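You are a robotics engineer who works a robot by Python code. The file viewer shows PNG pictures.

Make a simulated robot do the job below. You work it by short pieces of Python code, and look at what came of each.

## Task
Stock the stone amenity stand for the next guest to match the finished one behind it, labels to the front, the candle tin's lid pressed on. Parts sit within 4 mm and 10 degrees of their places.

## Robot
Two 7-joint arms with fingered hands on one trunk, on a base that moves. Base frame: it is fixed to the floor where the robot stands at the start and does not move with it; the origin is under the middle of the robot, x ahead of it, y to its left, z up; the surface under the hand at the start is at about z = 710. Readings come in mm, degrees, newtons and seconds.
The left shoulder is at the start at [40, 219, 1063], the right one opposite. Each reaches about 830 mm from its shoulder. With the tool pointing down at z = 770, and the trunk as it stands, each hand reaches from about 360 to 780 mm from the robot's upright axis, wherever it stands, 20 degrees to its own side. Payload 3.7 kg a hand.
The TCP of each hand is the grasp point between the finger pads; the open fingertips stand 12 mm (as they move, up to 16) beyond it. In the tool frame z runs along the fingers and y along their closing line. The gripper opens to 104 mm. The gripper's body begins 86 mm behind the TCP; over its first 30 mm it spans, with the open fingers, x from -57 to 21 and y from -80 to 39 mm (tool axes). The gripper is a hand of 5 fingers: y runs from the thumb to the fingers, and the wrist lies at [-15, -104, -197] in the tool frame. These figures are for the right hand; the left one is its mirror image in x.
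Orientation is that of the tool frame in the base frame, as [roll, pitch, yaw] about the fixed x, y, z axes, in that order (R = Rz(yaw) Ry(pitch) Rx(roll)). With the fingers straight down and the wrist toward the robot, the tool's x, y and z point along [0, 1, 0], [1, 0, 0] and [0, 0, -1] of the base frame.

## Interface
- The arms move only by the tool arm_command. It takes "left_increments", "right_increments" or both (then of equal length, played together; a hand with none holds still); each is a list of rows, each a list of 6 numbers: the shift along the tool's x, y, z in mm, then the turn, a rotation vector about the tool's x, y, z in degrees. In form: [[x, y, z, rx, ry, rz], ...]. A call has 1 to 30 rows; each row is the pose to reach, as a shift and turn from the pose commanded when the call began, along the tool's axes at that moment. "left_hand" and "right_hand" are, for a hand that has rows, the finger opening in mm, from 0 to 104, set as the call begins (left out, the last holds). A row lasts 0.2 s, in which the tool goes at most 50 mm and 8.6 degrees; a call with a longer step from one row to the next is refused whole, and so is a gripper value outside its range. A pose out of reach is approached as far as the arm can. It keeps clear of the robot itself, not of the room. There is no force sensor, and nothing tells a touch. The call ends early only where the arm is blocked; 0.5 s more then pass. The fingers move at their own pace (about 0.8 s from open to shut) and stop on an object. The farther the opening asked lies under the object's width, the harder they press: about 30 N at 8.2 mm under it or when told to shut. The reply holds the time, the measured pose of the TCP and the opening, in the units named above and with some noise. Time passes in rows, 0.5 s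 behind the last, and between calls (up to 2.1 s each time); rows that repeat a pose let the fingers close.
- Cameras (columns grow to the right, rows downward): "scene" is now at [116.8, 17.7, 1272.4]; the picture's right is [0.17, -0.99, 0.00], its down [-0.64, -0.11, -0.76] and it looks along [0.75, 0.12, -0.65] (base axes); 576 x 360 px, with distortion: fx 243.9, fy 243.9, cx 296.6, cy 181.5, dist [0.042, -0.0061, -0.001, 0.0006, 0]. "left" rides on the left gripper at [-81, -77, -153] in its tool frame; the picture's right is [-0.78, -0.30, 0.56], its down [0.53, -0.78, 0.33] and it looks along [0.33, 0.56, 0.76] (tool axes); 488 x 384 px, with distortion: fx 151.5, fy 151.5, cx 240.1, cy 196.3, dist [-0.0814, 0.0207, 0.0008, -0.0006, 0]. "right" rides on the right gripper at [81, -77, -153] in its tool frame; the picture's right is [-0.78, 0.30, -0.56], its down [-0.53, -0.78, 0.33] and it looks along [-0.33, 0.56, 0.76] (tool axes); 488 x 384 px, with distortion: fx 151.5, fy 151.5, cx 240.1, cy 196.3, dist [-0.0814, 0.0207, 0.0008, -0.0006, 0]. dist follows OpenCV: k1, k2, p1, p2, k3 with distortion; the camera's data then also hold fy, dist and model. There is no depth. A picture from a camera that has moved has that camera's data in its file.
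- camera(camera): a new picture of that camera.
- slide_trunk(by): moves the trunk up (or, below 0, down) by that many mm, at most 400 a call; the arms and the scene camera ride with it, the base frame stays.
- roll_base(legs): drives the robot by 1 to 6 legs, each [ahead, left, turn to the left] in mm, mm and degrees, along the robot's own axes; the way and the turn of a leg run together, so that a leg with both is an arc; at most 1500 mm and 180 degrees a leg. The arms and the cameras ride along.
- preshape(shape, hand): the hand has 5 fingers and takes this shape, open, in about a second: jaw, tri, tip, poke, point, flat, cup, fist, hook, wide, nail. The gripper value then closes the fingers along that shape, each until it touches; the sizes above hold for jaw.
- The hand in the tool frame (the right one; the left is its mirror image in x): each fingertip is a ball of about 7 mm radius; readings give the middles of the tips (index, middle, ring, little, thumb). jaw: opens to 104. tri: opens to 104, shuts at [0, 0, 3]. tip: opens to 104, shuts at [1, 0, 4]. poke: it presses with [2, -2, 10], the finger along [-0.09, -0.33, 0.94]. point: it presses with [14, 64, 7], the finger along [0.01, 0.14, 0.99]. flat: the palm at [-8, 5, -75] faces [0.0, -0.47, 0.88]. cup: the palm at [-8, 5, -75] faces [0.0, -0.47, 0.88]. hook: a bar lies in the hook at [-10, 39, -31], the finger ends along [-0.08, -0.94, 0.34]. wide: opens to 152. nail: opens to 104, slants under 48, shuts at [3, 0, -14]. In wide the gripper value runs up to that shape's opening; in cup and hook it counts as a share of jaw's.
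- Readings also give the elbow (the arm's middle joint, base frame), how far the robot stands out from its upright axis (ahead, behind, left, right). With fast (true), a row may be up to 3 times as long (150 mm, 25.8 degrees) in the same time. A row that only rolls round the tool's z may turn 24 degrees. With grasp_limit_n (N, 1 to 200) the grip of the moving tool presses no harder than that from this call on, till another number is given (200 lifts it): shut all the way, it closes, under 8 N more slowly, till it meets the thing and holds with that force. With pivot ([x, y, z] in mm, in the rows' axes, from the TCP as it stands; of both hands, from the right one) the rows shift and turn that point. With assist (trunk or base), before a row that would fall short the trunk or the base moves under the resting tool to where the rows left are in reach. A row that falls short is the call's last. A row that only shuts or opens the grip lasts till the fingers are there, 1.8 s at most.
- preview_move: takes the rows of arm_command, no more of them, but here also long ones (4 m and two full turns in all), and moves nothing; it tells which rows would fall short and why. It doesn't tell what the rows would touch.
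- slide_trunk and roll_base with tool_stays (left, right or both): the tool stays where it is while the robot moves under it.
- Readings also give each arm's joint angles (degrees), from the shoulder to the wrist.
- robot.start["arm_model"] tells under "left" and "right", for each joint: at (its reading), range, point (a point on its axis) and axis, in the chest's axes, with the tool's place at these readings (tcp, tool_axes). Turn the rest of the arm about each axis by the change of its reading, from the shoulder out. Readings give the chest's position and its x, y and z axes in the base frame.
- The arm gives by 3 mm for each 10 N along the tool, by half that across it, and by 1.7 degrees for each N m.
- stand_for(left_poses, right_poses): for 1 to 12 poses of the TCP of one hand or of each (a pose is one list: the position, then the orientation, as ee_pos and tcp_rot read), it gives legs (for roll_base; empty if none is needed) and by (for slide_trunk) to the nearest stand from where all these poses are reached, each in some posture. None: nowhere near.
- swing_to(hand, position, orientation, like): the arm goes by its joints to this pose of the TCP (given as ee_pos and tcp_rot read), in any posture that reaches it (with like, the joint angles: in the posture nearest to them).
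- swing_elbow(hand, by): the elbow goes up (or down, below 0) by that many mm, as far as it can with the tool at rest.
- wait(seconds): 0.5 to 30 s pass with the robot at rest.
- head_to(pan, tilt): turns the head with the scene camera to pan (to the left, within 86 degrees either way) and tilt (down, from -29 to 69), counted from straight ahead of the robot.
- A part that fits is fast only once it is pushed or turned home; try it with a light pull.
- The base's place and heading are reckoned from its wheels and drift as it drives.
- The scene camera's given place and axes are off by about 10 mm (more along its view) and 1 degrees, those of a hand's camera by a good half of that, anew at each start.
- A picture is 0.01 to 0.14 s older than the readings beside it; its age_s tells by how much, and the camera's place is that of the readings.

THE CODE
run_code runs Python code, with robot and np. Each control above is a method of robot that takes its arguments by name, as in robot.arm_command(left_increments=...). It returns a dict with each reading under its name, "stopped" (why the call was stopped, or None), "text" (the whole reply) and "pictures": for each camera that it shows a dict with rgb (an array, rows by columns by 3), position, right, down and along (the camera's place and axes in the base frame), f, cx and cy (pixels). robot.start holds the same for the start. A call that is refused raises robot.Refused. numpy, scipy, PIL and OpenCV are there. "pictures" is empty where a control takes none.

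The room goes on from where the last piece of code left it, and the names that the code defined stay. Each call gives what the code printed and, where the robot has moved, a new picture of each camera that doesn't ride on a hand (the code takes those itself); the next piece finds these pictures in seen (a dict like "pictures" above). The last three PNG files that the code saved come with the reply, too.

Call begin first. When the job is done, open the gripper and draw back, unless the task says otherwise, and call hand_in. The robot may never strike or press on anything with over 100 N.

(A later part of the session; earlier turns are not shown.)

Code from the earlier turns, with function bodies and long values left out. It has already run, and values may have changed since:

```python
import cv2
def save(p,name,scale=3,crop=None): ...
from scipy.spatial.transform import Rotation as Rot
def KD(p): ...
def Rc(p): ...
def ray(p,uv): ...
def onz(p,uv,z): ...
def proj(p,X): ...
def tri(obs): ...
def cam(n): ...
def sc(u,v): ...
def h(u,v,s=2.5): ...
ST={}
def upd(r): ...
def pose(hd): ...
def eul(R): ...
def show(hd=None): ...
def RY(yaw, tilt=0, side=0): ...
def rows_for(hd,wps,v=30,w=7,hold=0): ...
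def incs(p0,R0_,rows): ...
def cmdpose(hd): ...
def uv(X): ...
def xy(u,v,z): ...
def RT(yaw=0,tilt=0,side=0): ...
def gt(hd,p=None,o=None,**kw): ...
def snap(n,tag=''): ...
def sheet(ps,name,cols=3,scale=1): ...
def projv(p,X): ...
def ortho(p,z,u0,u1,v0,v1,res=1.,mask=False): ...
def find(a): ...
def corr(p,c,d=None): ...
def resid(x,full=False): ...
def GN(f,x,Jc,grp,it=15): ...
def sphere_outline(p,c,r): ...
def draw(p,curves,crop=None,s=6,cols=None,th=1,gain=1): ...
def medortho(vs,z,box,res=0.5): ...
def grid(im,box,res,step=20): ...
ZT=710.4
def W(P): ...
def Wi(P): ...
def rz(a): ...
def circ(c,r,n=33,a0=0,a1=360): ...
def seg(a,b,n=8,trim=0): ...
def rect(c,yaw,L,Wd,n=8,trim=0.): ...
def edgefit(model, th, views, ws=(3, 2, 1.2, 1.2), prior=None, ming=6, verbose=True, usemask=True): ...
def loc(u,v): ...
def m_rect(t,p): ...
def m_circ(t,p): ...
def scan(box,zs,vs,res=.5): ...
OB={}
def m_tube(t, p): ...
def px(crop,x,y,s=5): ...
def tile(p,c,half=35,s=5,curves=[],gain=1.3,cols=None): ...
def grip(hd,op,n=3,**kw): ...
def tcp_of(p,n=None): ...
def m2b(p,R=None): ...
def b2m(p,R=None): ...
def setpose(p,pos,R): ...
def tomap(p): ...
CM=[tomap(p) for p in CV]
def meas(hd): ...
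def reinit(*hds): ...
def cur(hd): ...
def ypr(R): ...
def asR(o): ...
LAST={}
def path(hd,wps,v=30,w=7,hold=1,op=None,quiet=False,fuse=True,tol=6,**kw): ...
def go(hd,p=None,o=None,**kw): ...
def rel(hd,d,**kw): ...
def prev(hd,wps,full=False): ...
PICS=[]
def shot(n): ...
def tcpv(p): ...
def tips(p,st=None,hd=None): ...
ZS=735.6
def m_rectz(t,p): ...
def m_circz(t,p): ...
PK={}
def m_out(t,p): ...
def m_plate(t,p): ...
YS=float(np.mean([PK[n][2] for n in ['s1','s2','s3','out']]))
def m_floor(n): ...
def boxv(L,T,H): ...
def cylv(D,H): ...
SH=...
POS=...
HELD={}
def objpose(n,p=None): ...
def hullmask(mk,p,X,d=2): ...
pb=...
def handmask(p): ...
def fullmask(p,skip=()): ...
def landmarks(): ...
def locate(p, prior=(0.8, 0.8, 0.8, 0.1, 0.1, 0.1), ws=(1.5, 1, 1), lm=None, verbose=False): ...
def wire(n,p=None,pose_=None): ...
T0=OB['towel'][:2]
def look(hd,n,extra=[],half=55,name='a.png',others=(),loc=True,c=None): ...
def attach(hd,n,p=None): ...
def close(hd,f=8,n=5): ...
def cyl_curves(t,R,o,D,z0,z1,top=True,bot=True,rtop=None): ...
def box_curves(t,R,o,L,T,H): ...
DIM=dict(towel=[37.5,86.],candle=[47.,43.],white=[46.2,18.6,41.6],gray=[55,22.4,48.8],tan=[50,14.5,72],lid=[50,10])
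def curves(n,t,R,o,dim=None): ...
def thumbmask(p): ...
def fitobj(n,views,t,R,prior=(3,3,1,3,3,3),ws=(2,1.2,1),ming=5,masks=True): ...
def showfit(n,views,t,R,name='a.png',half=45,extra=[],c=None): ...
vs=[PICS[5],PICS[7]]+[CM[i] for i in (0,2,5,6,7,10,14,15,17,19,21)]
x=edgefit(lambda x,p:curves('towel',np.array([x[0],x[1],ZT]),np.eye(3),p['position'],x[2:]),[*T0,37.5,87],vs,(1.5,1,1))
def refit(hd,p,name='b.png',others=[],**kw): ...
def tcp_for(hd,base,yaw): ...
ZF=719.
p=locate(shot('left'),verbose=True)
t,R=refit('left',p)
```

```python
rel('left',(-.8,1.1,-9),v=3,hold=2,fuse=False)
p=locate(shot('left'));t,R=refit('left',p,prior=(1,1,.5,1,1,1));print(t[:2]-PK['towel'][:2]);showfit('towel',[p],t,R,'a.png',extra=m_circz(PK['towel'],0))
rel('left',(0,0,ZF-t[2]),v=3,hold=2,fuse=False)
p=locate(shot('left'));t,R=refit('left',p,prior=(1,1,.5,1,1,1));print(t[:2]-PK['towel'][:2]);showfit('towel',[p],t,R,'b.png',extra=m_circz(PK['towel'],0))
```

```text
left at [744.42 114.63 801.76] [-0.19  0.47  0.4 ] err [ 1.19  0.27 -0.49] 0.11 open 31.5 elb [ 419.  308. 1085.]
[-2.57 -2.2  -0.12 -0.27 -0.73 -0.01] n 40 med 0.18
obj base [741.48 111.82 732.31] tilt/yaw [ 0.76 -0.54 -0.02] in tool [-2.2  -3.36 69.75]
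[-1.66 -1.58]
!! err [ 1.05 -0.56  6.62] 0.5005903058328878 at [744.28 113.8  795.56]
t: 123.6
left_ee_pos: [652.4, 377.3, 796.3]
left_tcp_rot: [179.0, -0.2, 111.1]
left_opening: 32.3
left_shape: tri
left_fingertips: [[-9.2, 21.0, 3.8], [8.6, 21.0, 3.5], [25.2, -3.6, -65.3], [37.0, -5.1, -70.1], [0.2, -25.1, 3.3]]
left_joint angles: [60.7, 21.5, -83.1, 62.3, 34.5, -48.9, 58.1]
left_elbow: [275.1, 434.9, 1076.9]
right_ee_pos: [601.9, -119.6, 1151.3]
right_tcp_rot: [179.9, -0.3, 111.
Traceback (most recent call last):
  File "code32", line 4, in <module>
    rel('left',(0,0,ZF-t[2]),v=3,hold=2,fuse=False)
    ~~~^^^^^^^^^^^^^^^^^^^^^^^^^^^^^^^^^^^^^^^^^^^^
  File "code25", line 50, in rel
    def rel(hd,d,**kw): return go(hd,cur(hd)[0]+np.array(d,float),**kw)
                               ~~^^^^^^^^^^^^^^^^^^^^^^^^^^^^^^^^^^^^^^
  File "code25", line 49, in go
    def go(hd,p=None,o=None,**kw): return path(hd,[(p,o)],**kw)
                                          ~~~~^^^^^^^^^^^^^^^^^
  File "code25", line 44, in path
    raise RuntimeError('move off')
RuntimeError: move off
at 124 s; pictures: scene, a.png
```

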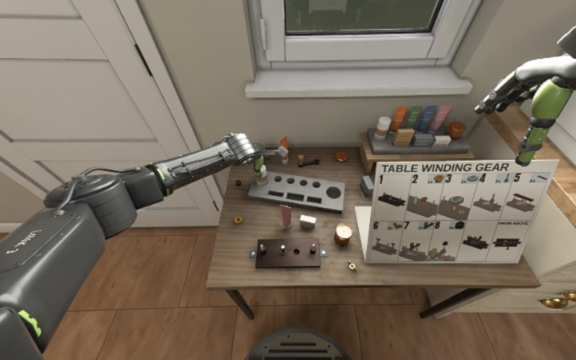

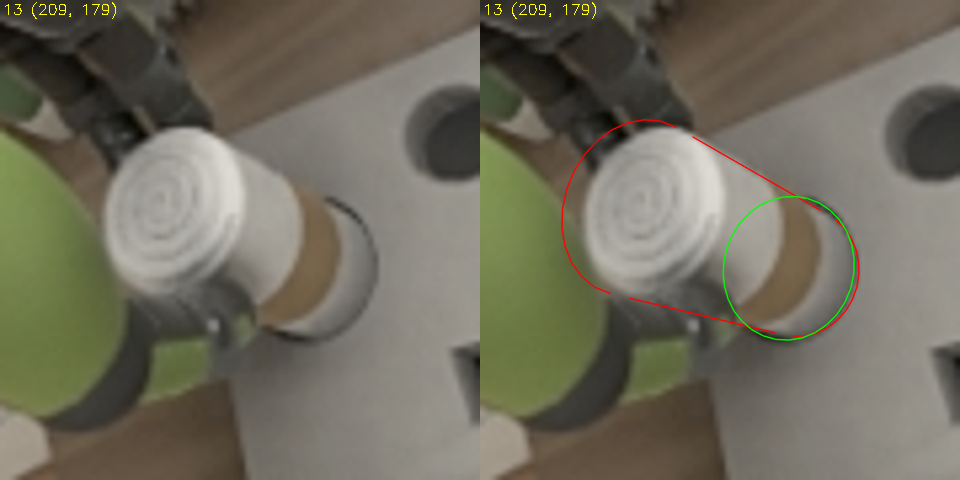

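```python
p0=shot('left')
rel('left',(0,0,6),v=3,hold=2,fuse=False)
p=locate(shot('left'));s=shot('scene');print(ST['left_opening'],ST['left_fingertips'])
t=np.array([*PK['towel'][:2],ZF]);showfit('towel',[p0,p,s,PICS[13]],t,np.eye(3),'b.png',extra=m_circz(PK['towel'],0))
```

```text
left at [743.08 114.57 796.51] [-0.24  0.63  0.29] err [-0.15  0.21  1.57] 0.28 open 32.2 elb [ 419.  307. 1077.]
32.2 [[-8.8, 22.3, 5.1], [8.4, 22.8, 3.2], [25.2, -3.6, -65.3], [37.0, -5.1, -70.1], [0.2, -25.1, 3.3]]
at 125 s; pictures: scene, b.png
```

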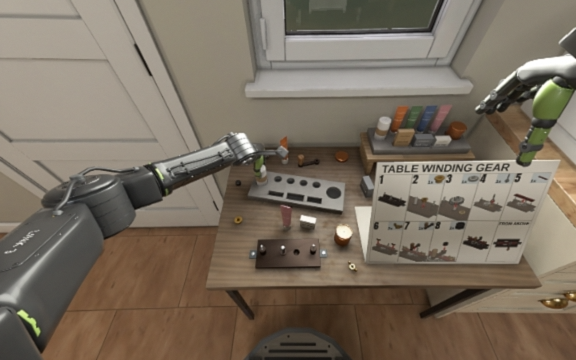

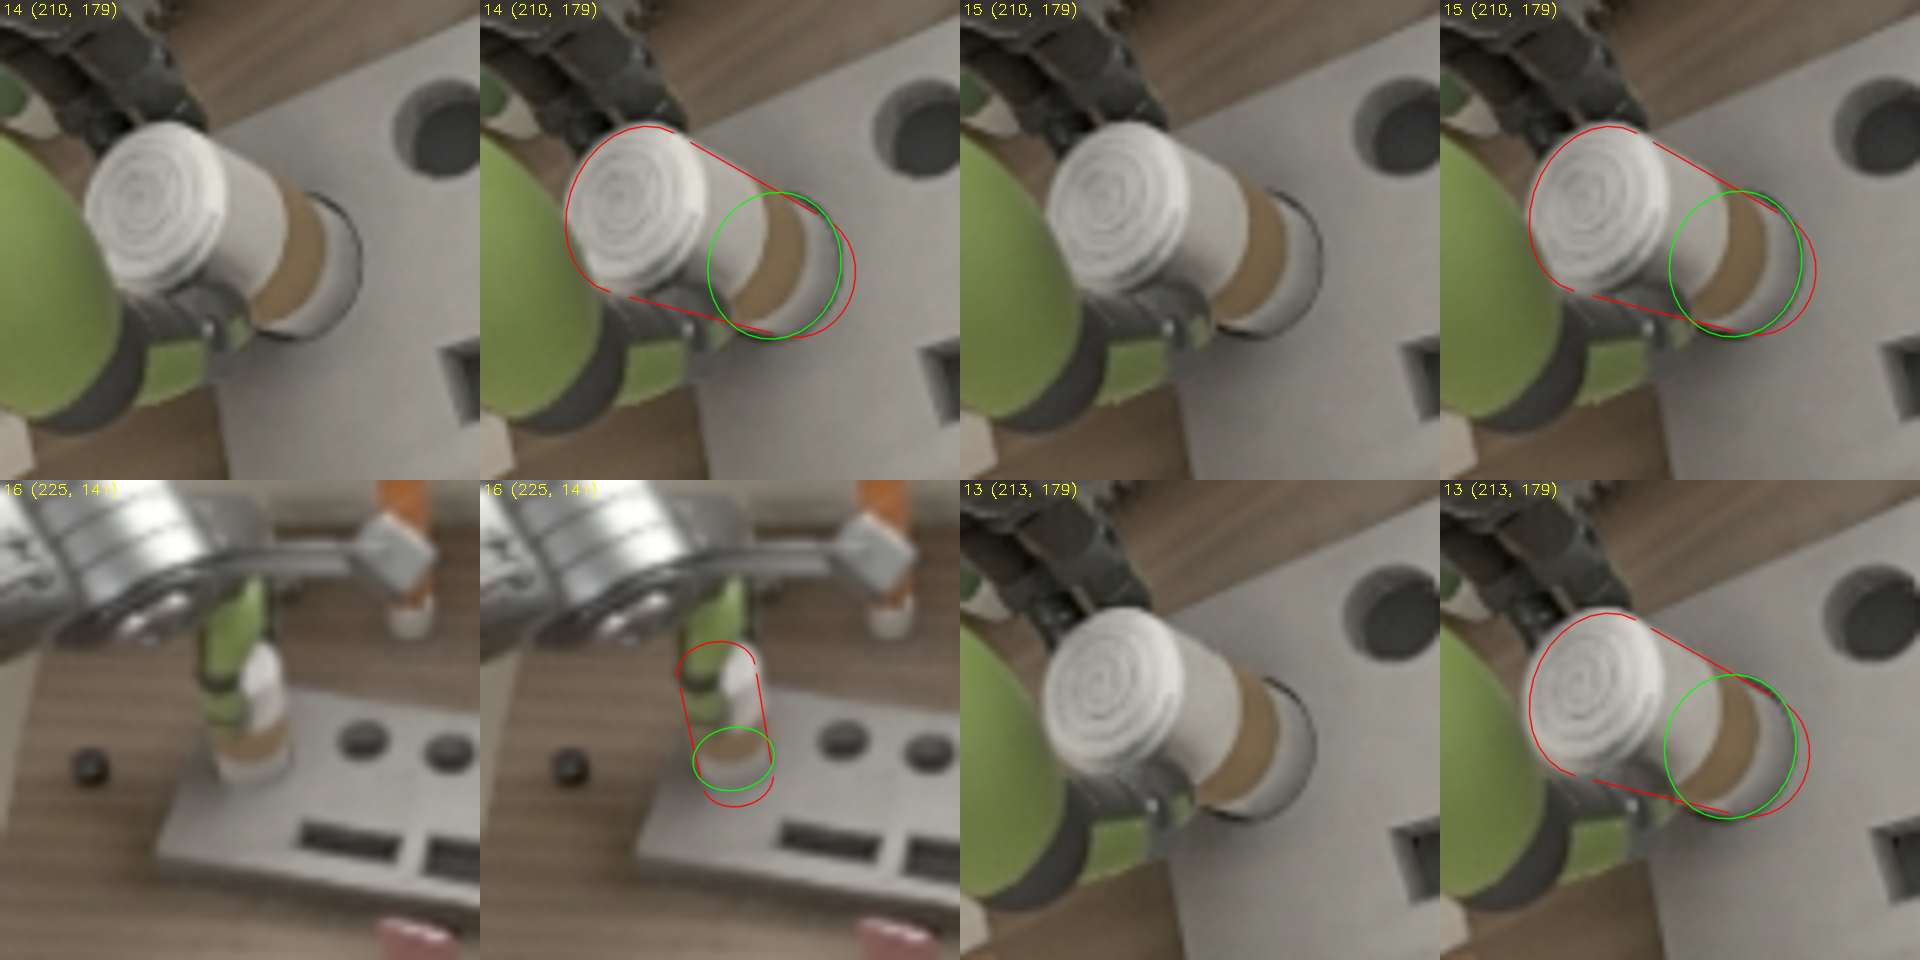

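```python
grip('left',60,4)
HELD.pop('left');POS['towel']=(np.array([*PK['towel'][:2],ZF]),np.eye(3))
p1=locate(shot('left'))
rel('left',(0,0,50),v=12,fuse=False)
p2=locate(shot('left'))
go('left',(680,150,900),(0,-10,0));p3=locate(shot('left'))
for p in (p1,p2,p3): p['mask']=thumbmask(p)
x=edgefit(lambda x,p:cyl_curves(np.array(x),np.eye(3),p['position'],DIM['towel'][0],20,DIM['towel'][1],bot=False),POS['towel'][0],[p1,p2,p3],(2,1,1))
showfit('towel',[p2,p3],x,np.eye(3),'b.png',extra=m_circz(PK['towel'],0))
```

```text
left at [741.76 115.46 847.38] [-0.14  0.56  0.42] err [-1.47  1.1   2.45] 0.14 open 59.6 elb [ 421.  321. 1105.]
left at [678.75 148.46 901.22] [-0.17 -9.59 -0.02] err [-1.25 -1.54  1.22] 0.44 open 59.6 elb [ 402.  374. 1132.]
[742.29 113.1  721.17] n 98 med 0.207
at 129 s; pictures: scene, b.png
```

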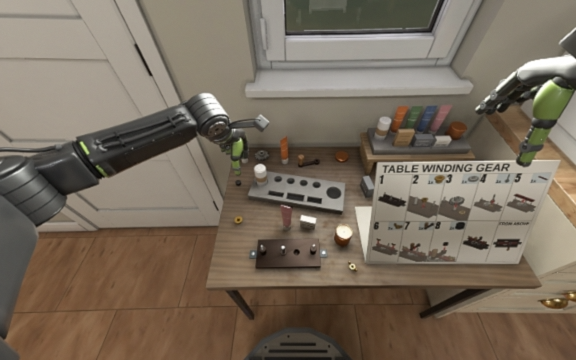

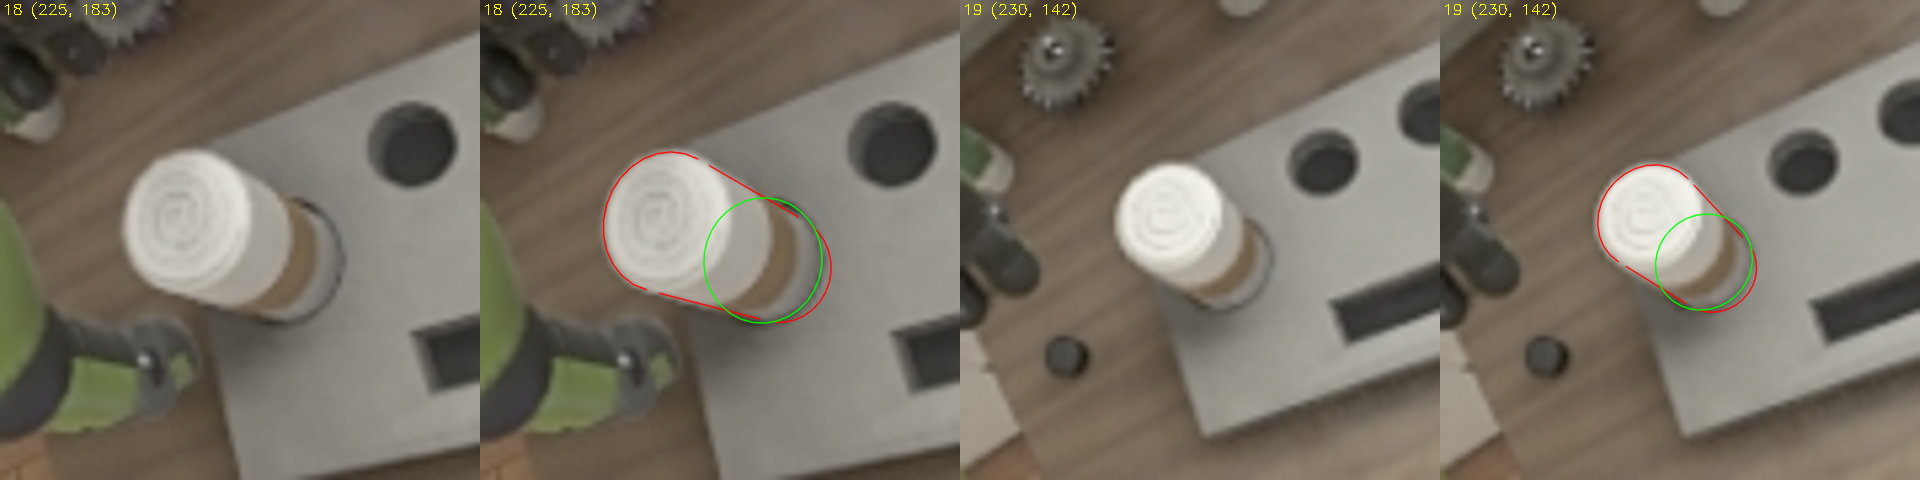

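```python
POS['towel']=(np.array([742.3,113.1,720.5]),np.eye(3))
go('left',(480,340,1060),(0,0,0),hold=2)
print('TL',*tri([(CM[0],h(455,548)),(CM[12],(377,183)),(CM[1],(377,183))]))
print('TR',*tri([(CM[0],h(750,694)),(CM[12],(558.5,182))]))
print('BL',onz(CM[0],h(349,692),ZT+1),'BR',onz(CM[0],h(608,778),ZT+1))
save(CM[12],'a.png',5,(340,110,576,330))
save(CM[0],'b.png',6,(120,160,320,340))
```

```text
left at [ 478.4   338.83 1059.62] [ 0.26  0.08 -0.01] err [-1.6  -1.17 -0.38] 0.27 open 59.6 elb [ 131.  517. 1241.]
TL [ 615.4  -203.94  974.44] [1.0, 0.3, 0.9]
TR [ 623.96 -623.87  971.08] [0.3, 0.3]
BL [ 466.28 -208.75  711.4 ] BR [ 470.38 -632.13  711.4 ]
at 133 s; pictures: scene, a.png, b.png
```

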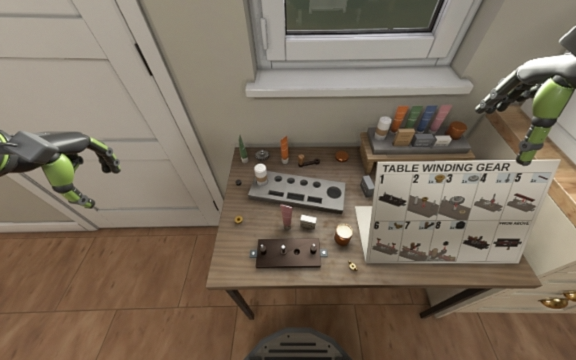

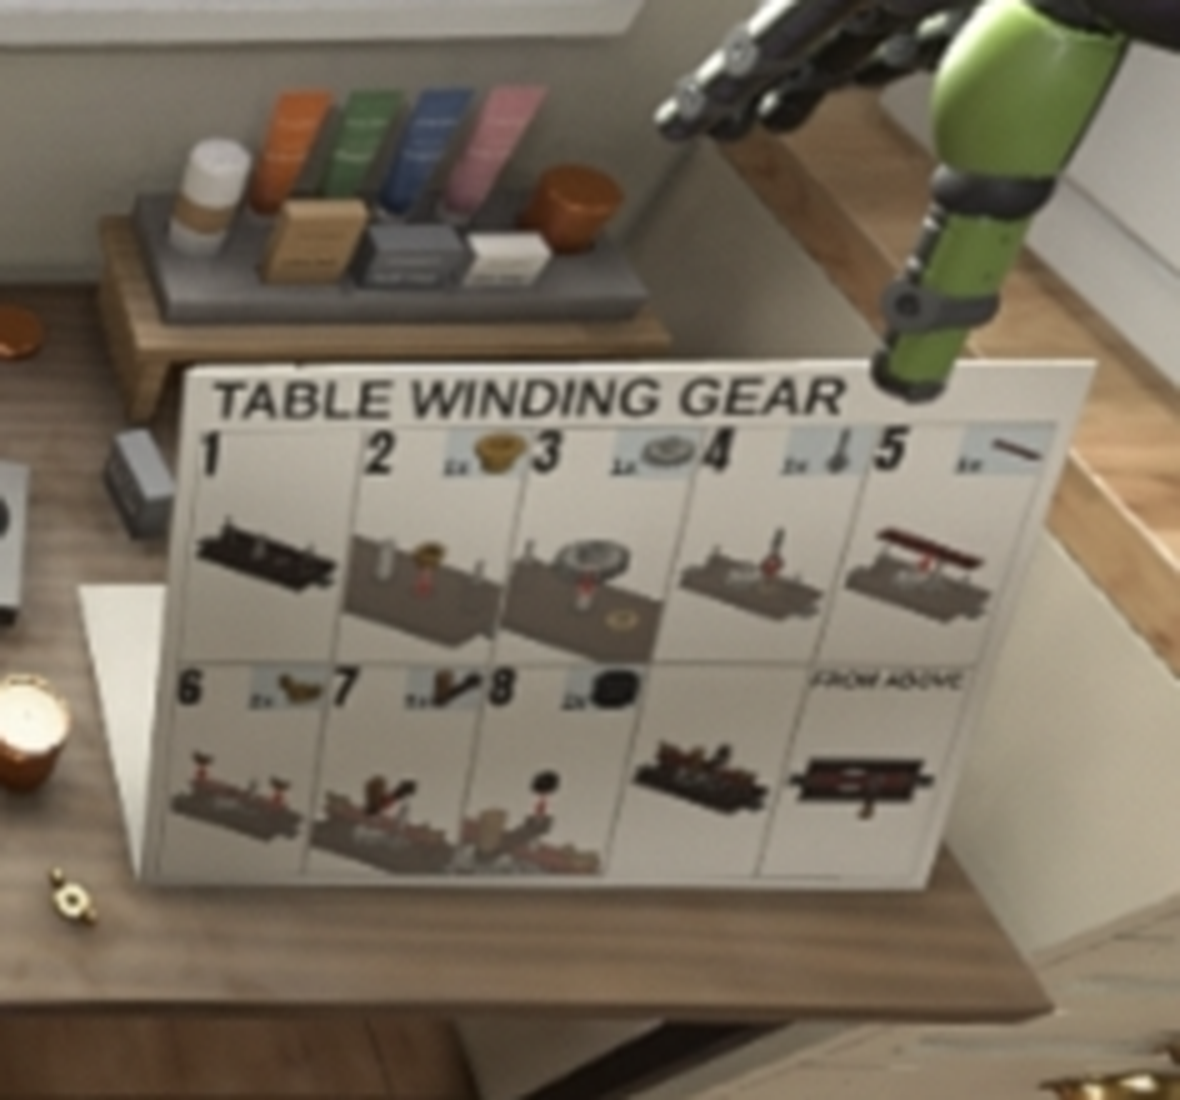

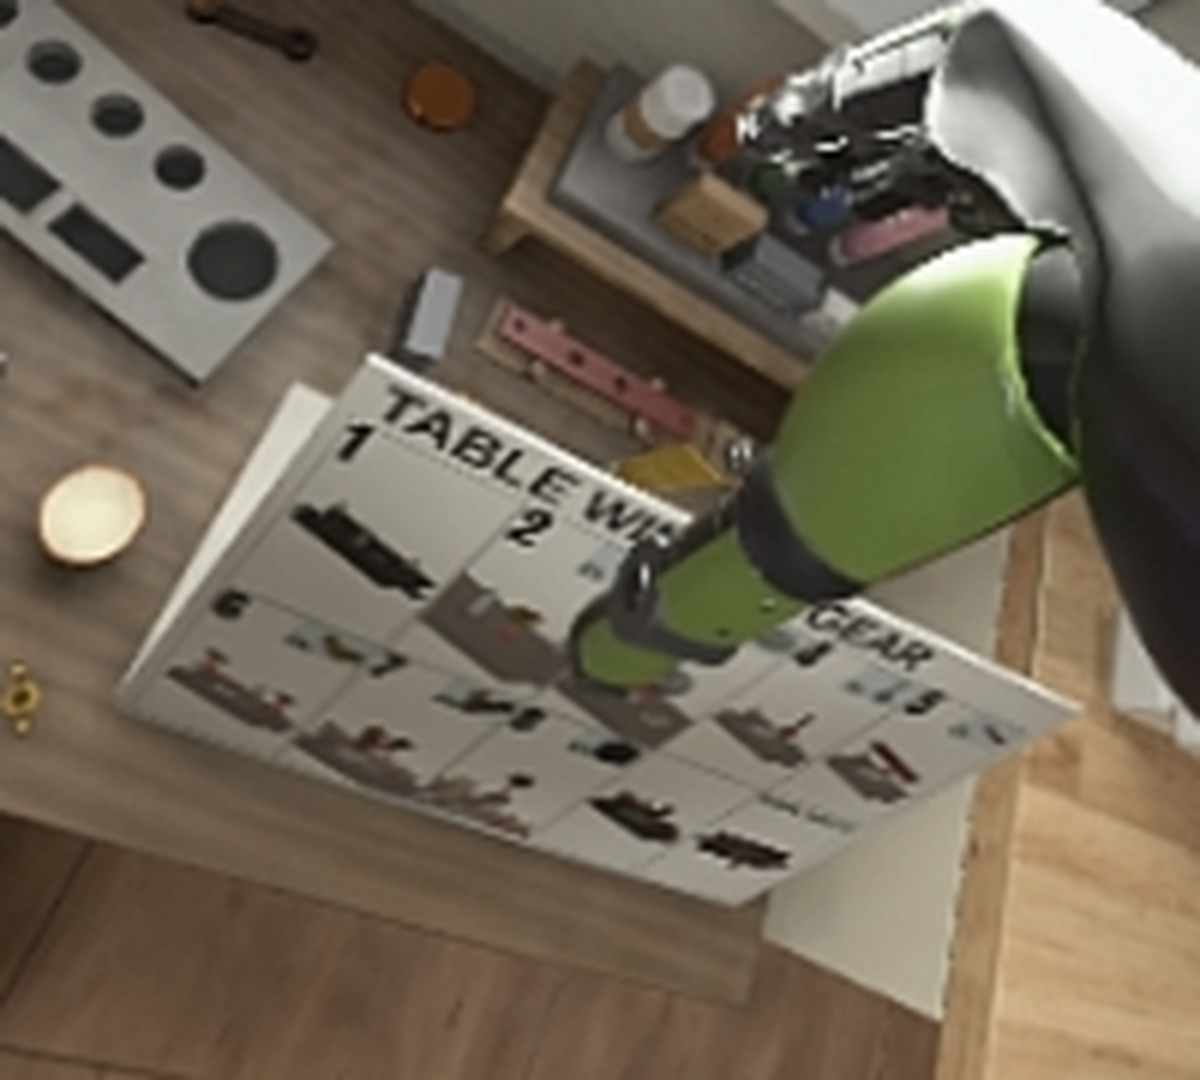

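```python
from scipy.spatial import cKDTree
def quad(a,b,c,d=5):
    a,b,c=map(lambda x:np.array(x,float),(a,b,c));n=int(np.linalg.norm(b-a)/d)+2;m=int(np.linalg.norm(c-a)/d)+2
    s,t=np.meshgrid(np.linspace(0,1,n),np.linspace(0,1,m));return a+s.reshape(-1,1)*(b-a)+t.reshape(-1,1)*(c-a)
def aabb(lo,hi,d=5):
    (a,b,c),(A,B,C)=lo,hi
    return np.vstack([quad((a,b,C),(A,b,C),(a,B,C),d),quad((a,b,c),(a,B,c),(a,b,C),d),quad((a,b,c),(A,b,c),(a,b,C),d),quad((a,B,c),(A,B,c),(a,B,C),d),quad((a,b,c),(A,b,c),(a,B,c),d),quad((A,b,c),(A,B,c),(A,b,C),d)])
def trif(a,b,c):
    a,b,c=map(lambda x:np.array(x,float),(a,b,c));s,t=np.meshgrid(np.linspace(0,1,50),np.linspace(0,1,50));k=(s+t<=1)
    return a+s[k][:,None]*(b-a)+t[k][:,None]*(c-a)
ENV=dict(sign=np.vstack([quad((466,-207,711),(472,-632,711),(619,-203,975)),trif((470,-287,711),(648,-287,711),(598,-287,935)),trif((475,-548,711),(653,-548,711),(603,-548,935))]),
 shelf=aabb((794,-606,712),(935,-249,797)),refstand=aabb((805,-590,797),(925,-267,822)),refbox=aabb((812,-520,822),(842,-335,878)),reftubes=aabb((875,-520,822),(905,-335,930)),reftowel=aabb((848,-322,822),(890,-280,897)),refcandle=aabb((843,-580,822),(895,-528,862)),
 wall=quad((955,400,700),(955,-900,700),(955,400,1400),8),sill=aabb((920,-590,953),(955,155,980)),counter=aabb((405,-900,700),(955,-695,885),8),dish=aabb((620,-1000,885),(940,-750,1230),10),
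 pins=np.vstack([seg((491,v,720),(491,v,768),10) for v in(88,28,-57)]),crank=seg((841,-22,712),(841,-22,760),10),stand=np.vstack([c for k in np.linspace(0,1,20) for c in rect([711,-10.5,ZS],YS,317.6,114.8*k,60)]),table=quad((408,235,ZT),(940,235,ZT),(412,-665,ZT),6),yellow=aabb((680,-450,712),(715,-415,832)))
TREES={k:cKDTree(v) for k,v in ENV.items()}
def objcloud(n):
    t,R=POS[n];S=SH[n];from scipy.spatial import ConvexHull
    return np.vstack([trif(*S[f])[::12] for f in ConvexHull(S).simplices]+[S])@R.T+t
def handsph(hd,op):
    o=op/2;S=[('wrist',-15,-104,-197,52),('flange',-15,-71,-153,40),('flange',-15,-53,-129,37),('cam',82,-86,-160,27),('cam',50,-88,-168,14)]
    for x in(-42,-17,8):
        for k in np.linspace(0,1,5): S.append(('palm',x,-45+70*k,-115+37*k,16))
    for x in(-9,9):
        for a,b in[((38,-75),(o*.55+40,-35)),((o*.55+40,-35),(o+16,-6))]:
            for k in np.linspace(0,1,4): S.append(('finger',x,a[0]+(b[0]-a[0])*k,a[1]+(b[1]-a[1])*k,9))
        S.append(('tip',x,o+7,4,7))
    for x,z in((-27,-39),(-46,-46)):
        for y in(2,16,30): S.append(('curl',x,y,z,9))
    S+=[('thumb',0,-36,-80,19),('thumb',0,-o*.5-27,-45,12),('thumb',0,-o-15,-16,9),('tip',0,-o-7,3,7)]
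    P=np.array([s[1:4] for s in S],float)
    if hd=='left': P[:,0]*=-1
    return [s[0] for s in S],P,np.array([s[4] for s in S],float)
def clear(hd,p=None,o=None,op=None,elb=None,skip=(),k=5,ret=False):
    if p is None: p,R=cur(hd); elb=b2m(ST[hd+'_elbow'])
    else: R=asR(o)
    nm,P,r=handsph(hd,ST[hd+'_opening'] if op is None else op);P=P@R.T+np.array(p,float)
    if elb is not None:
        P=np.vstack([P,seg(P[0],elb,10)]);r=np.r_[r,np.linspace(48,68,10)];nm=nm+['forearm']*10
    T=dict(TREES);held=[x[0] for x in HELD.values()]
    for n in POS:
        if n not in held: T[n]=cKDTree(objcloud(n))
    out=[]
    for n,t in T.items():
        if n in skip: continue
        d=t.query(P)[0]-r;i=d.argmin();out.append((round(float(d[i])),n,nm[i]))
    out.sort()
    if ret: return out
    print('clear',out[:k])
W0=OB['white'];S3=PK['s3']
clear('right',(W0[0],W0[1],742),(W0[3],0,0),36,(430,-330,1080),skip=['white'])
clear('right',(S3[0],S3[1],752),(YS,0,0),36,(460,-310,1080),skip=['white'])
upd(robot.preshape(shape='tri',hand='right'))
prev('right',[((W0[0],W0[1],1080),RY(W0[3])),((W0[0],W0[1],742),RY(W0[3])),((S3[0],S3[1],752),RY(YS))])
go('right',(540,-80,1100),(W0[3],0,0),op=38,hold=2);go('right',(W0[0],W0[1],920),hold=2);clear('right')
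go('right',(W0[0],W0[1],830),v=20,hold=2);clear('right')
go('right',(W0[0],W0[1],785),v=15,hold=2);clear('right')
p=locate(shot('right'));t,R=fitobj('white',[p],*POS['white']);showfit('white',[p,shot('scene')],t,R,'a.png',extra=[sphere_outline(p,k,7) for k in tips(p)]);print(tcpv(p)[0],cur('right')[0])
```

```text
clear [(20, 'stand', 'finger'), (21, 'table', 'tip'), (23, 'pink', 'palm'), (43, 'candle', 'curl'), (54, 'pins', 'thumb')]
clear [(5, 'stand', 'tip'), (31, 'table', 'tip'), (51, 'sign', 'forearm'), (55, 'pink', 'cam'), (95, 'candle', 'thumb')]
every row is in reach
right at [ 539.99  -77.96 1096.87] [-13.51   0.43  -0.13] err [-0.01  2.04 -3.13] 0.56 open 38.0 elb [ 429. -364. 1334.]
right at [588.73 -45.26 919.91] [-13.51   0.39  -0.16] err [ 3.79 -1.   -0.09] 0.26 open 38.0 elb [ 465. -310. 1230.]
clear [(89, 'pink', 'tip'), (98, 'sign', 'curl'), (158, 'white', 'tip'), (159, 'pins', 'tip'), (172, 'candle', 'tip')]
right at [588.44 -43.88 830.11] [-13.53   0.4   -0.15] err [3.5  0.38 0.11] 0.17 open 38.0 elb [ 463. -289. 1175.]
clear [(37, 'pink', 'tip'), (69, 'white', 'tip'), (86, 'pins', 'tip'), (89, 'stand', 'tip'), (99, 'sign', 'palm')]
right at [584.81 -44.82 784.85] [-13.51   0.41  -0.13] err [-0.12 -0.55 -0.15] 0.14 open 38.0 elb [ 460. -278. 1143.]
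clear [(26, 'white', 'tip'), (35, 'pink', 'thumb'), (50, 'stand', 'tip'), (63, 'pins', 'thumb'), (64, 'table', 'tip')]
[-0.03  0.37  0.06  0.54 -0.4   0.71] n 64 med 0.059
[585.24 -43.66 784.91] [584.9  -44.4  784.96]
at 142 s; pictures: scene, a.png
```

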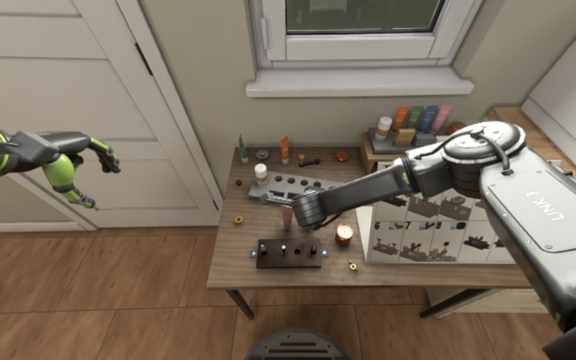

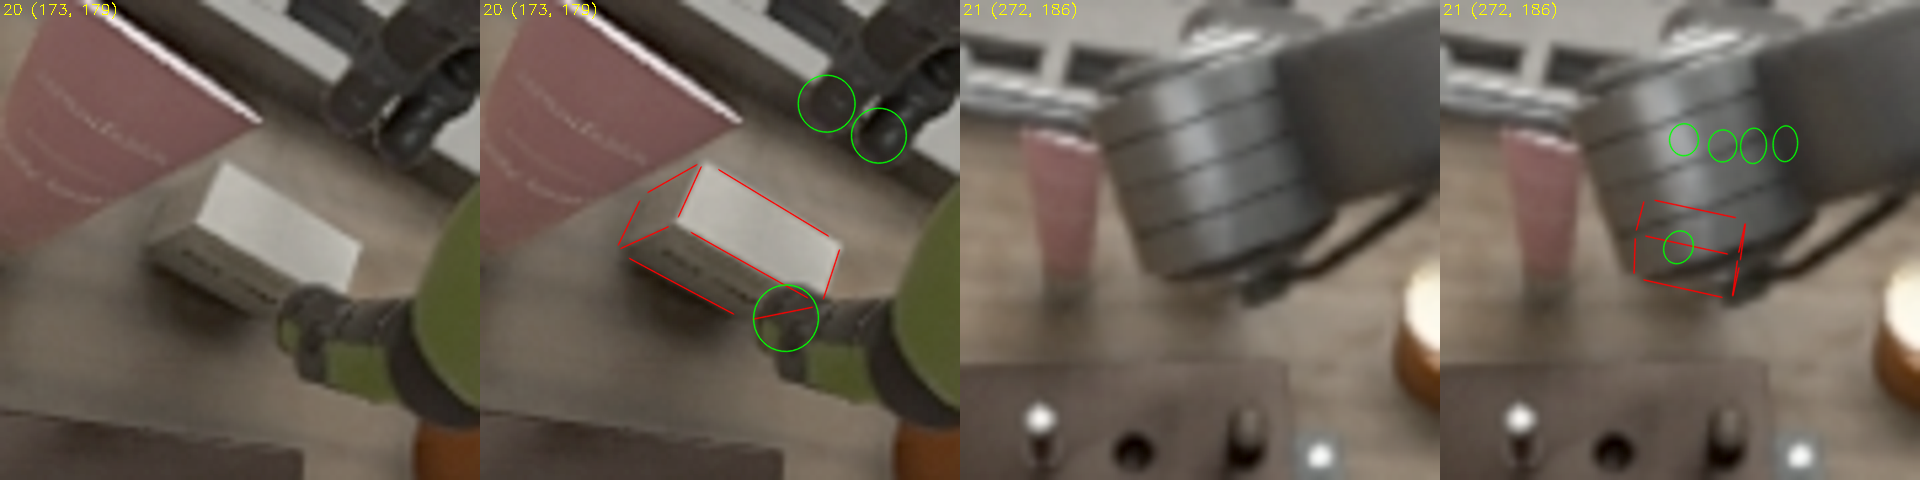

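```python
POS['white']=(np.array([W0[0],W0[1]+.2,ZT]),rz(W0[3]+.3))
go('right',(W0[0],W0[1],742),(W0[3]+.3,0,0),v=10,hold=2);clear('right',skip=['white'])
grip('right',28,2)
p0=locate(shot('right'));print(tcpv(p0)[0])
close('right',12)
p1=locate(shot('right'));attach('right','white',p1);refit('right',p1)
rel('right',(0,0,12),v=4)
p2=locate(shot('right'));refit('right',p2)
upd(robot.wait(seconds=4))
rel('right',(0,0,-4),v=3)
p3=locate(shot('right'));t,R=refit('right',p3);print(ST['right_opening'],ST['right_fingertips'])
showfit('white',[p2,p3],t,R,'a.png')
```

```text
right at [584.79 -44.34 741.33] [-13.54  -0.25  -0.39] err [-0.15 -0.08 -0.67] 0.46 open 38.0 elb [ 453. -267. 1117.]
clear [(19, 'stand', 'finger'), (21, 'table', 'tip'), (23, 'pink', 'palm'), (44, 'candle', 'curl'), (53, 'pins', 'thumb')]
[585.24 -43.85 741.6 ]
open 14.6 [[8.4, 13.2, 3.4], [-8.2, 13.9, 5.1], [-0.6, -14.6, 2.8]]
[-0.49 -0.22 -0.16  0.67  1.16  0.41] n 50 med 0.054
obj base [583.81 -43.91 710.25] tilt/yaw [  0.38   1.29 -13.13] in tool [-0.17 -1.32 31.28]
right at [584.71 -45.13 754.36] [-13.52  -0.16  -0.37] err [-0.19 -0.85  0.53] 0.29 open 14.6 elb [ 454. -274. 1126.]
[ 0.08 -0.1  -0.19 -0.38  0.33 -0.22] n 53 med 0.056
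obj base [583.23 -44.5  723.09] tilt/yaw [ -0.04   1.61 -13.34] in tool [-0.49 -1.35 31.47]
right at [585.07 -45.36 750.33] [-13.53  -0.19  -0.41] err [ 0.22 -0.87  0.36] 0.26 open 14.3 elb [ 453. -273. 1124.]
[-0.19  0.05  0.06  0.49 -0.24  0.82] n 51 med 0.067
obj base [583.81 -45.14 718.9 ] tilt/yaw [  0.44   1.46 -12.5 ] in tool [-0.19 -1.48 31.41]
14.3 [[8.9, 12.6, 4.1], [-8.2, 13.9, 5.1], [-25.4, -3.7, -64.6], [-36.6, -6.3, -71.2], [0.6, -16.0, 2.7]]
at 152 s; pictures: scene, a.png
```

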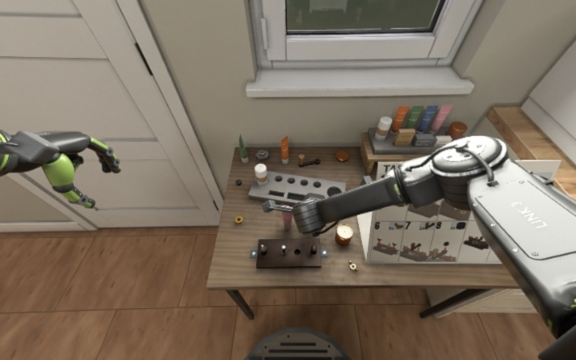

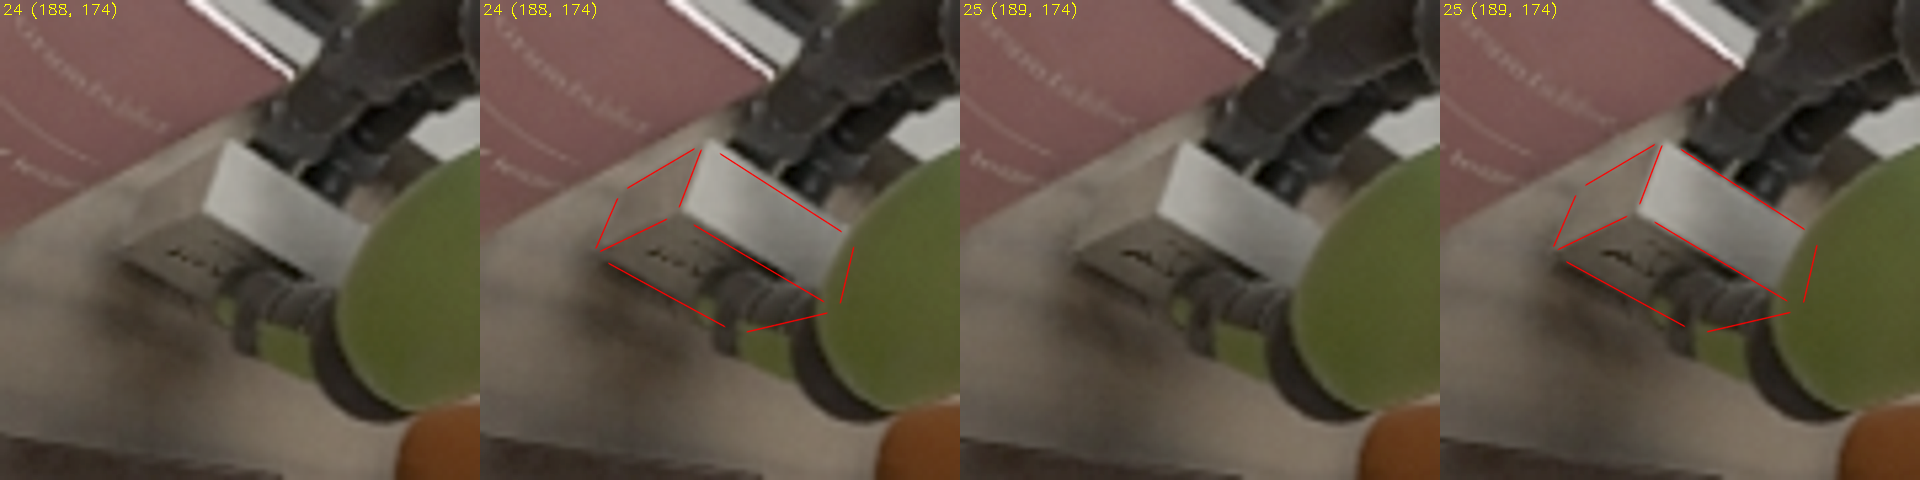

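```python
def pocket(k): return m_rectz(PK[k],0) if k[0]=='s' else m_circz(PK[k],0)
def check(hd,k,name='a.png',prior=(2,2,1,2,2,2),extra_views=[],**kw):
    p=locate(shot(hd));t,R=refit(hd,p,prior=prior,**kw);n=HELD[hd][0]
    d=np.r_[PK[k][:2]-t[:2]];print('to pocket',d,'yaw err',Rot.from_matrix(R).as_euler('xyz',degrees=True)[2]-YS,'base z',t[2],'open',ST[hd+'_opening'])
    showfit(n,[p]+[shot(o) for o in extra_views],t,R,name,extra=pocket(k));LAST['d']=d;LAST['t']=t;LAST['pv']=p;return d,t,R
rel('right',(0,0,36),v=10)
go('right',*tcp_for('right',(*S3[:2],755),YS),v=15,hold=2);clear('right')
go('right',*tcp_for('right',(*S3[:2],740),YS),v=5,hold=2);clear('right')
d,t,R=check('right','s3')
```

```text
right at [583.29 -44.67 785.4 ] [-13.49  -0.22  -0.45] err [-1.62  0.04 -0.66] 0.25 open 14.3 elb [ 457. -283. 1143.]
right at [666.15 -66.67 786.57] [-11.95   1.18  -0.43] err [-1.13 -0.11  0.14] 0.46 open 14.3 elb [ 459. -282. 1149.]
clear [(40, 'stand', 'tip'), (65, 'table', 'tip'), (71, 'pink', 'thumb'), (79, 'sign', 'forearm'), (110, 'candle', 'thumb')]
right at [665.78 -66.42 772.35] [-11.68   1.33  -0.93] err [-1.5   0.14  0.92] 0.12 open 14.2 elb [ 459. -276. 1141.]
clear [(25, 'stand', 'tip'), (51, 'table', 'tip'), (66, 'pink', 'thumb'), (75, 'sign', 'forearm'), (106, 'candle', 'thumb')]
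[-0.29  0.28  0.31 -0.65  0.04 -0.74] n 54 med 0.088
obj base [664.79 -65.68 740.4 ] tilt/yaw [ -0.68  -0.11 -11.49] in tool [-0.34 -1.77 31.09]
to pocket [ 1.6  -1.36] yaw err -0.7450714615586111 base z 740.399310546658 open 14.2
at 157 s; pictures: scene, a.png
```

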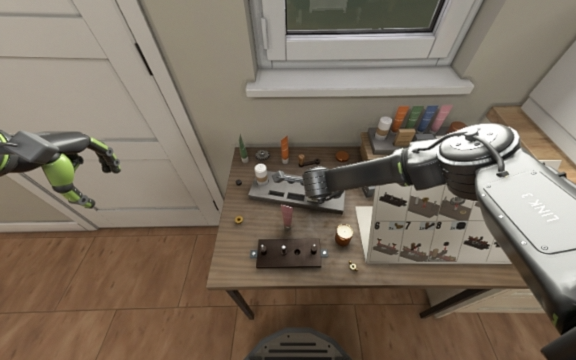

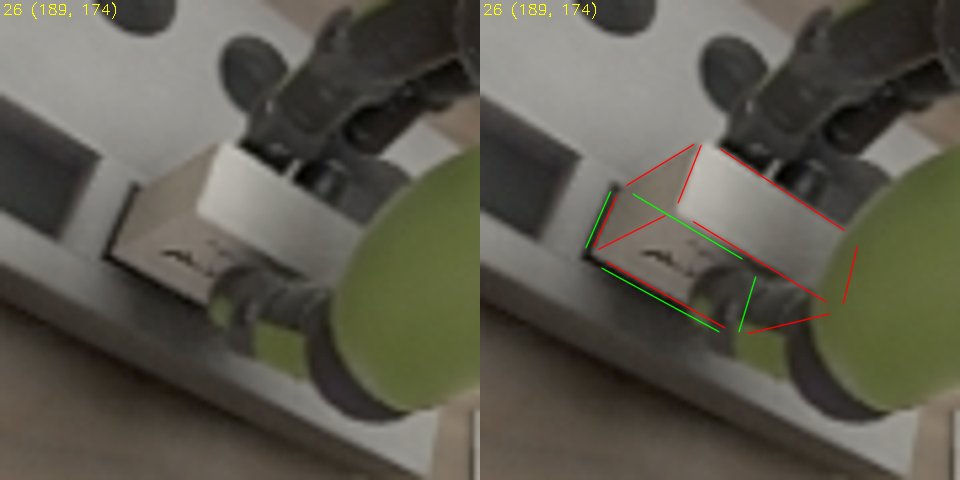

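```python
def nudge(hd,d,dz,dyaw=0,v=3):
    p,R=cur(hd); go(hd,p+np.array([d[0],d[1],dz]),rz(dyaw)@R,v=v,hold=2,fuse=False)
nudge('right',d,-2,.5)
d,t,R=check('right','s3','a.png',prior=(1,1,.5,1,1,1))
if np.linalg.norm(d)<1.2:
    nudge('right',d*.7,-8)
    d,t,R=check('right','s3','b.png',prior=(1,1,.5,1,1,1))
```

```text
right at [668.8  -66.84 768.55] [-11.17   1.15  -0.98] err [ 0.28  1.05 -1.11] 0.21 open 14.1 elb [ 462. -274. 1139.]
[-0.03  0.02  0.05 -0.28 -0.14 -0.64] n 52 med 0.082
obj base [667.59 -67.52 736.95] tilt/yaw [ -1.    -0.19 -11.6 ] in tool [-0.47 -1.69 31.04]
to pocket [-1.19  0.48] yaw err -0.8599287639537714 base z 736.9539180685814 open 14.1
at 158 s; pictures: scene, a.png
```

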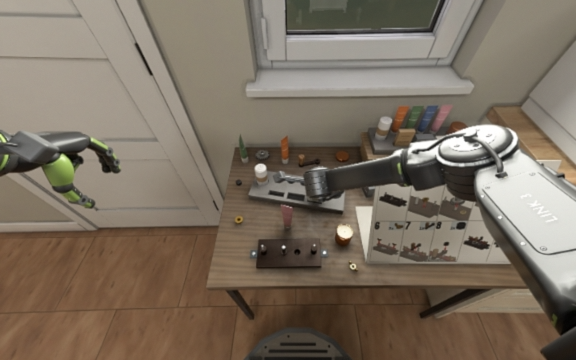

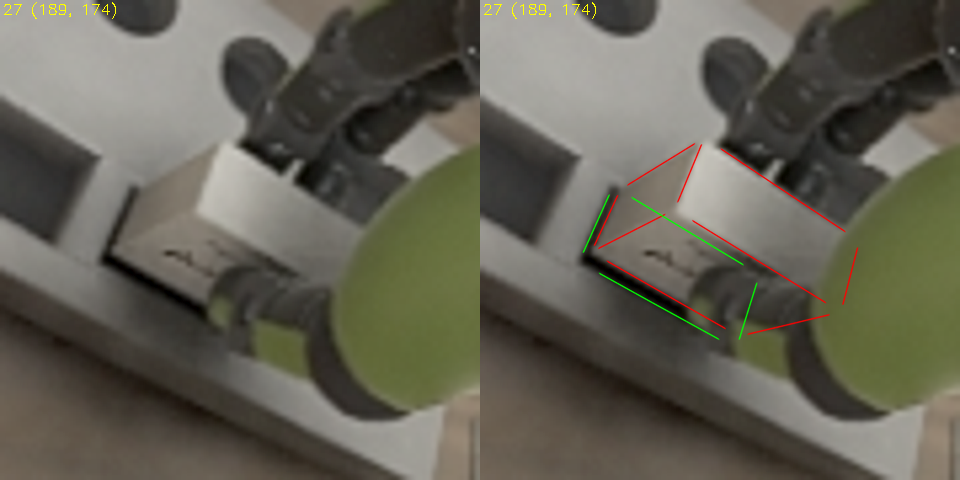

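```python
nudge('right',d*.7,-6,.3)
d,t,R=check('right','s3','a.png',prior=(1,1,.5,1,1,1))
if abs(LAST['e'][2])<2.5:
    nudge('right',d*.3,721.5-t[2])
    d,t,R=check('right','s3','b.png',prior=(1,1,.5,1,1,1))
```

```text
right at [667.7  -66.98 763.86] [-11.17   1.14  -0.9 ] err [0.03 0.57 0.2 ] 0.3 open 14.1 elb [ 459. -273. 1134.]
[ 0.02  0.18 -0.03  0.54 -0.96  0.12] n 55 med 0.123
obj base [666.99 -65.86 732.32] tilt/yaw [ -0.22  -1.01 -11.5 ] in tool [ 0.1  -1.25 31.08]
to pocket [-0.59 -1.17] yaw err -0.7579320680592296 base z 732.3152055373239 open 14.1
right at [668.   -68.26 751.4 ] [-11.19   1.17  -0.9 ] err [ 0.5  -0.36 -1.45] 0.31 open 14.1 elb [ 456. -267. 1130.]
[ 0.26 -0.25 -0.04  0.2  -0.21 -0.14] n 45 med 0.13
obj base [667.36 -66.66 720.88] tilt/yaw [ -0.01  -1.21 -11.67] in tool [ 0.04 -0.86 31.12]
to pocket [-0.96 -0.38] yaw err -0.9315193894571365 base z 720.8777386991164 open 14.1
at 161 s; pictures: scene, a.png, b.png
```

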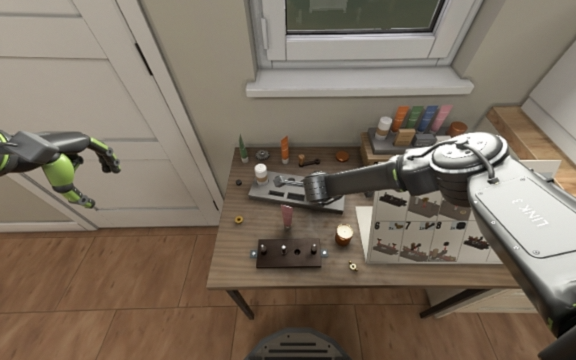

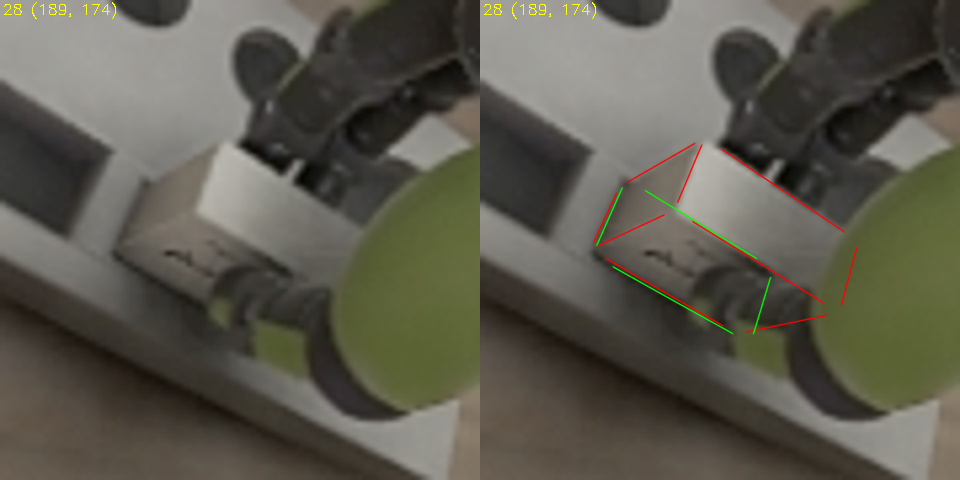

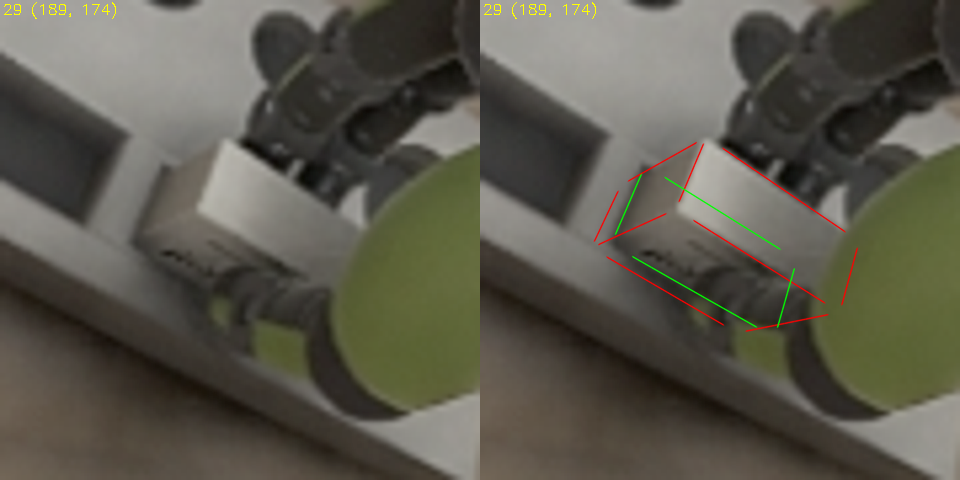

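```python
def release(hd,op,k,up=45,name='a.png'):
    n=HELD[hd][0];t,R=objpose(n,LAST['pv']);grip(hd,op,4);HELD.pop(hd)
    POS[n]=(np.array([t[0],t[1],720.5]),rz(Rot.from_matrix(R).as_euler('xyz',degrees=True)[2]))
    p1=locate(shot(hd));rel(hd,(0,0,up),v=10,fuse=False);p2=locate(shot(hd))
    t,R=fitobj(n,[p1,p2],*POS[n],prior=(2,2,2,2,2,3));POS[n]=(t,R)
    print('placed',n,t,'off',t[:2]-PK[k][:2],Rot.from_matrix(R).as_euler('xyz',degrees=True)-[0,0,YS]);showfit(n,[p1,p2],t,R,name,extra=pocket(k))
release('right',36,'s3')
C0=OB['candle'][:2]
for yaw in(-30,-15,0,15): print(yaw,clear('right',(*C0,745),(yaw,0,0),66,(400,-370,1090),skip=['candle'],ret=True)[:4],clear('right',(*PK['candle'][:2],755),(yaw,0,0),60,(460,-340,1120),skip=['candle'],ret=True)[:4])
for yaw in(-30,-15,0,15): print('L',yaw,clear('left',(*C0,745),(yaw,0,0),66,None,skip=['candle'],ret=True)[:4],clear('left',(*PK['candle'][:2],755),(yaw,0,0),60,None,skip=['candle'],ret=True)[:4])
```

```text
right at [668.37 -69.58 798.73] [-11.24   1.28  -0.96] err [ 0.87 -1.68  0.89] 0.34 open 36.3 elb [ 463. -286. 1161.]
[ 0.36 -1.19 -0.63 -2.9  -4.14 -0.42] n 113 med 0.173
placed white [669.98 -69.44 720.  ] off [ 3.58 -2.41] [-1.99 -4.65 -1.27]
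-30 [(-4, 'sign', 'palm'), (24, 'table', 'tip'), (33, 'stand', 'finger'), (58, 'pins', 'thumb')] [(8, 'stand', 'tip'), (14, 'white', 'thumb'), (22, 'sign', 'forearm'), (34, 'table', 'tip')]
-15 [(0, 'sign', 'palm'), (24, 'table', 'tip'), (30, 'stand', 'finger'), (69, 'pins', 'thumb')] [(9, 'stand', 'tip'), (13, 'sign', 'forearm'), (26, 'white', 'thumb'), (34, 'table', 'tip')]
0 [(3, 'sign', 'palm'), (24, 'table', 'tip'), (30, 'stand', 'finger'), (68, 'white', 'finger')] [(-3, 'sign', 'forearm'), (8, 'stand', 'tip'), (34, 'table', 'tip'), (36, 'white', 'tip')]
15 [(-1, 'sign', 'palm'), (24, 'table', 'tip'), (31, 'stand', 'finger'), (63, 'white', 'finger')] [(-23, 'sign', 'wrist'), (8, 'stand', 'tip'), (34, 'table', 'tip'), (45, 'white', 'tip')]
L -30 [(24, 'table', 'tip'), (29, 'sign', 'palm'), (33, 'stand', 'finger'), (58, 'pins', 'thumb')] [(8, 'stand', 'tip'), (14, 'white', 'thumb'), (15, 'sign', 'cam'), (34, 'table', 'tip')]
L -15 [(24, 'table', 'tip'), (30, 'stand', 'finger'), (33, 'sign', 'palm'), (69, 'pins', 'thumb')] [(-12, 'sign', 'cam'), (9, 'stand', 'tip'), (26, 'white', 'thumb'), (34, 'table', 'tip')]
L 0 [(24, 'table', 'tip'), (30, 'stand', 'finger'), (35, 'sign', 'palm'), (62, 'pins', 'curl')] [(-4, 'sign', 'cam'), (8, 'stand', 'tip'), (34, 'table', 'tip'), (35, 'white', 'curl')]
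L 15 [(24, 'table', 'tip'), (31, 'stand', 'finger'), (32, 'sign', 'palm'), (55, 'pins', 'curl')] [(7, 'sign', 'wrist'), (8, 'stand', 'tip'), (31, 'white', 'curl'), (34, 'table', 'tip')]
at 165 s; pictures: scene, a.png
```

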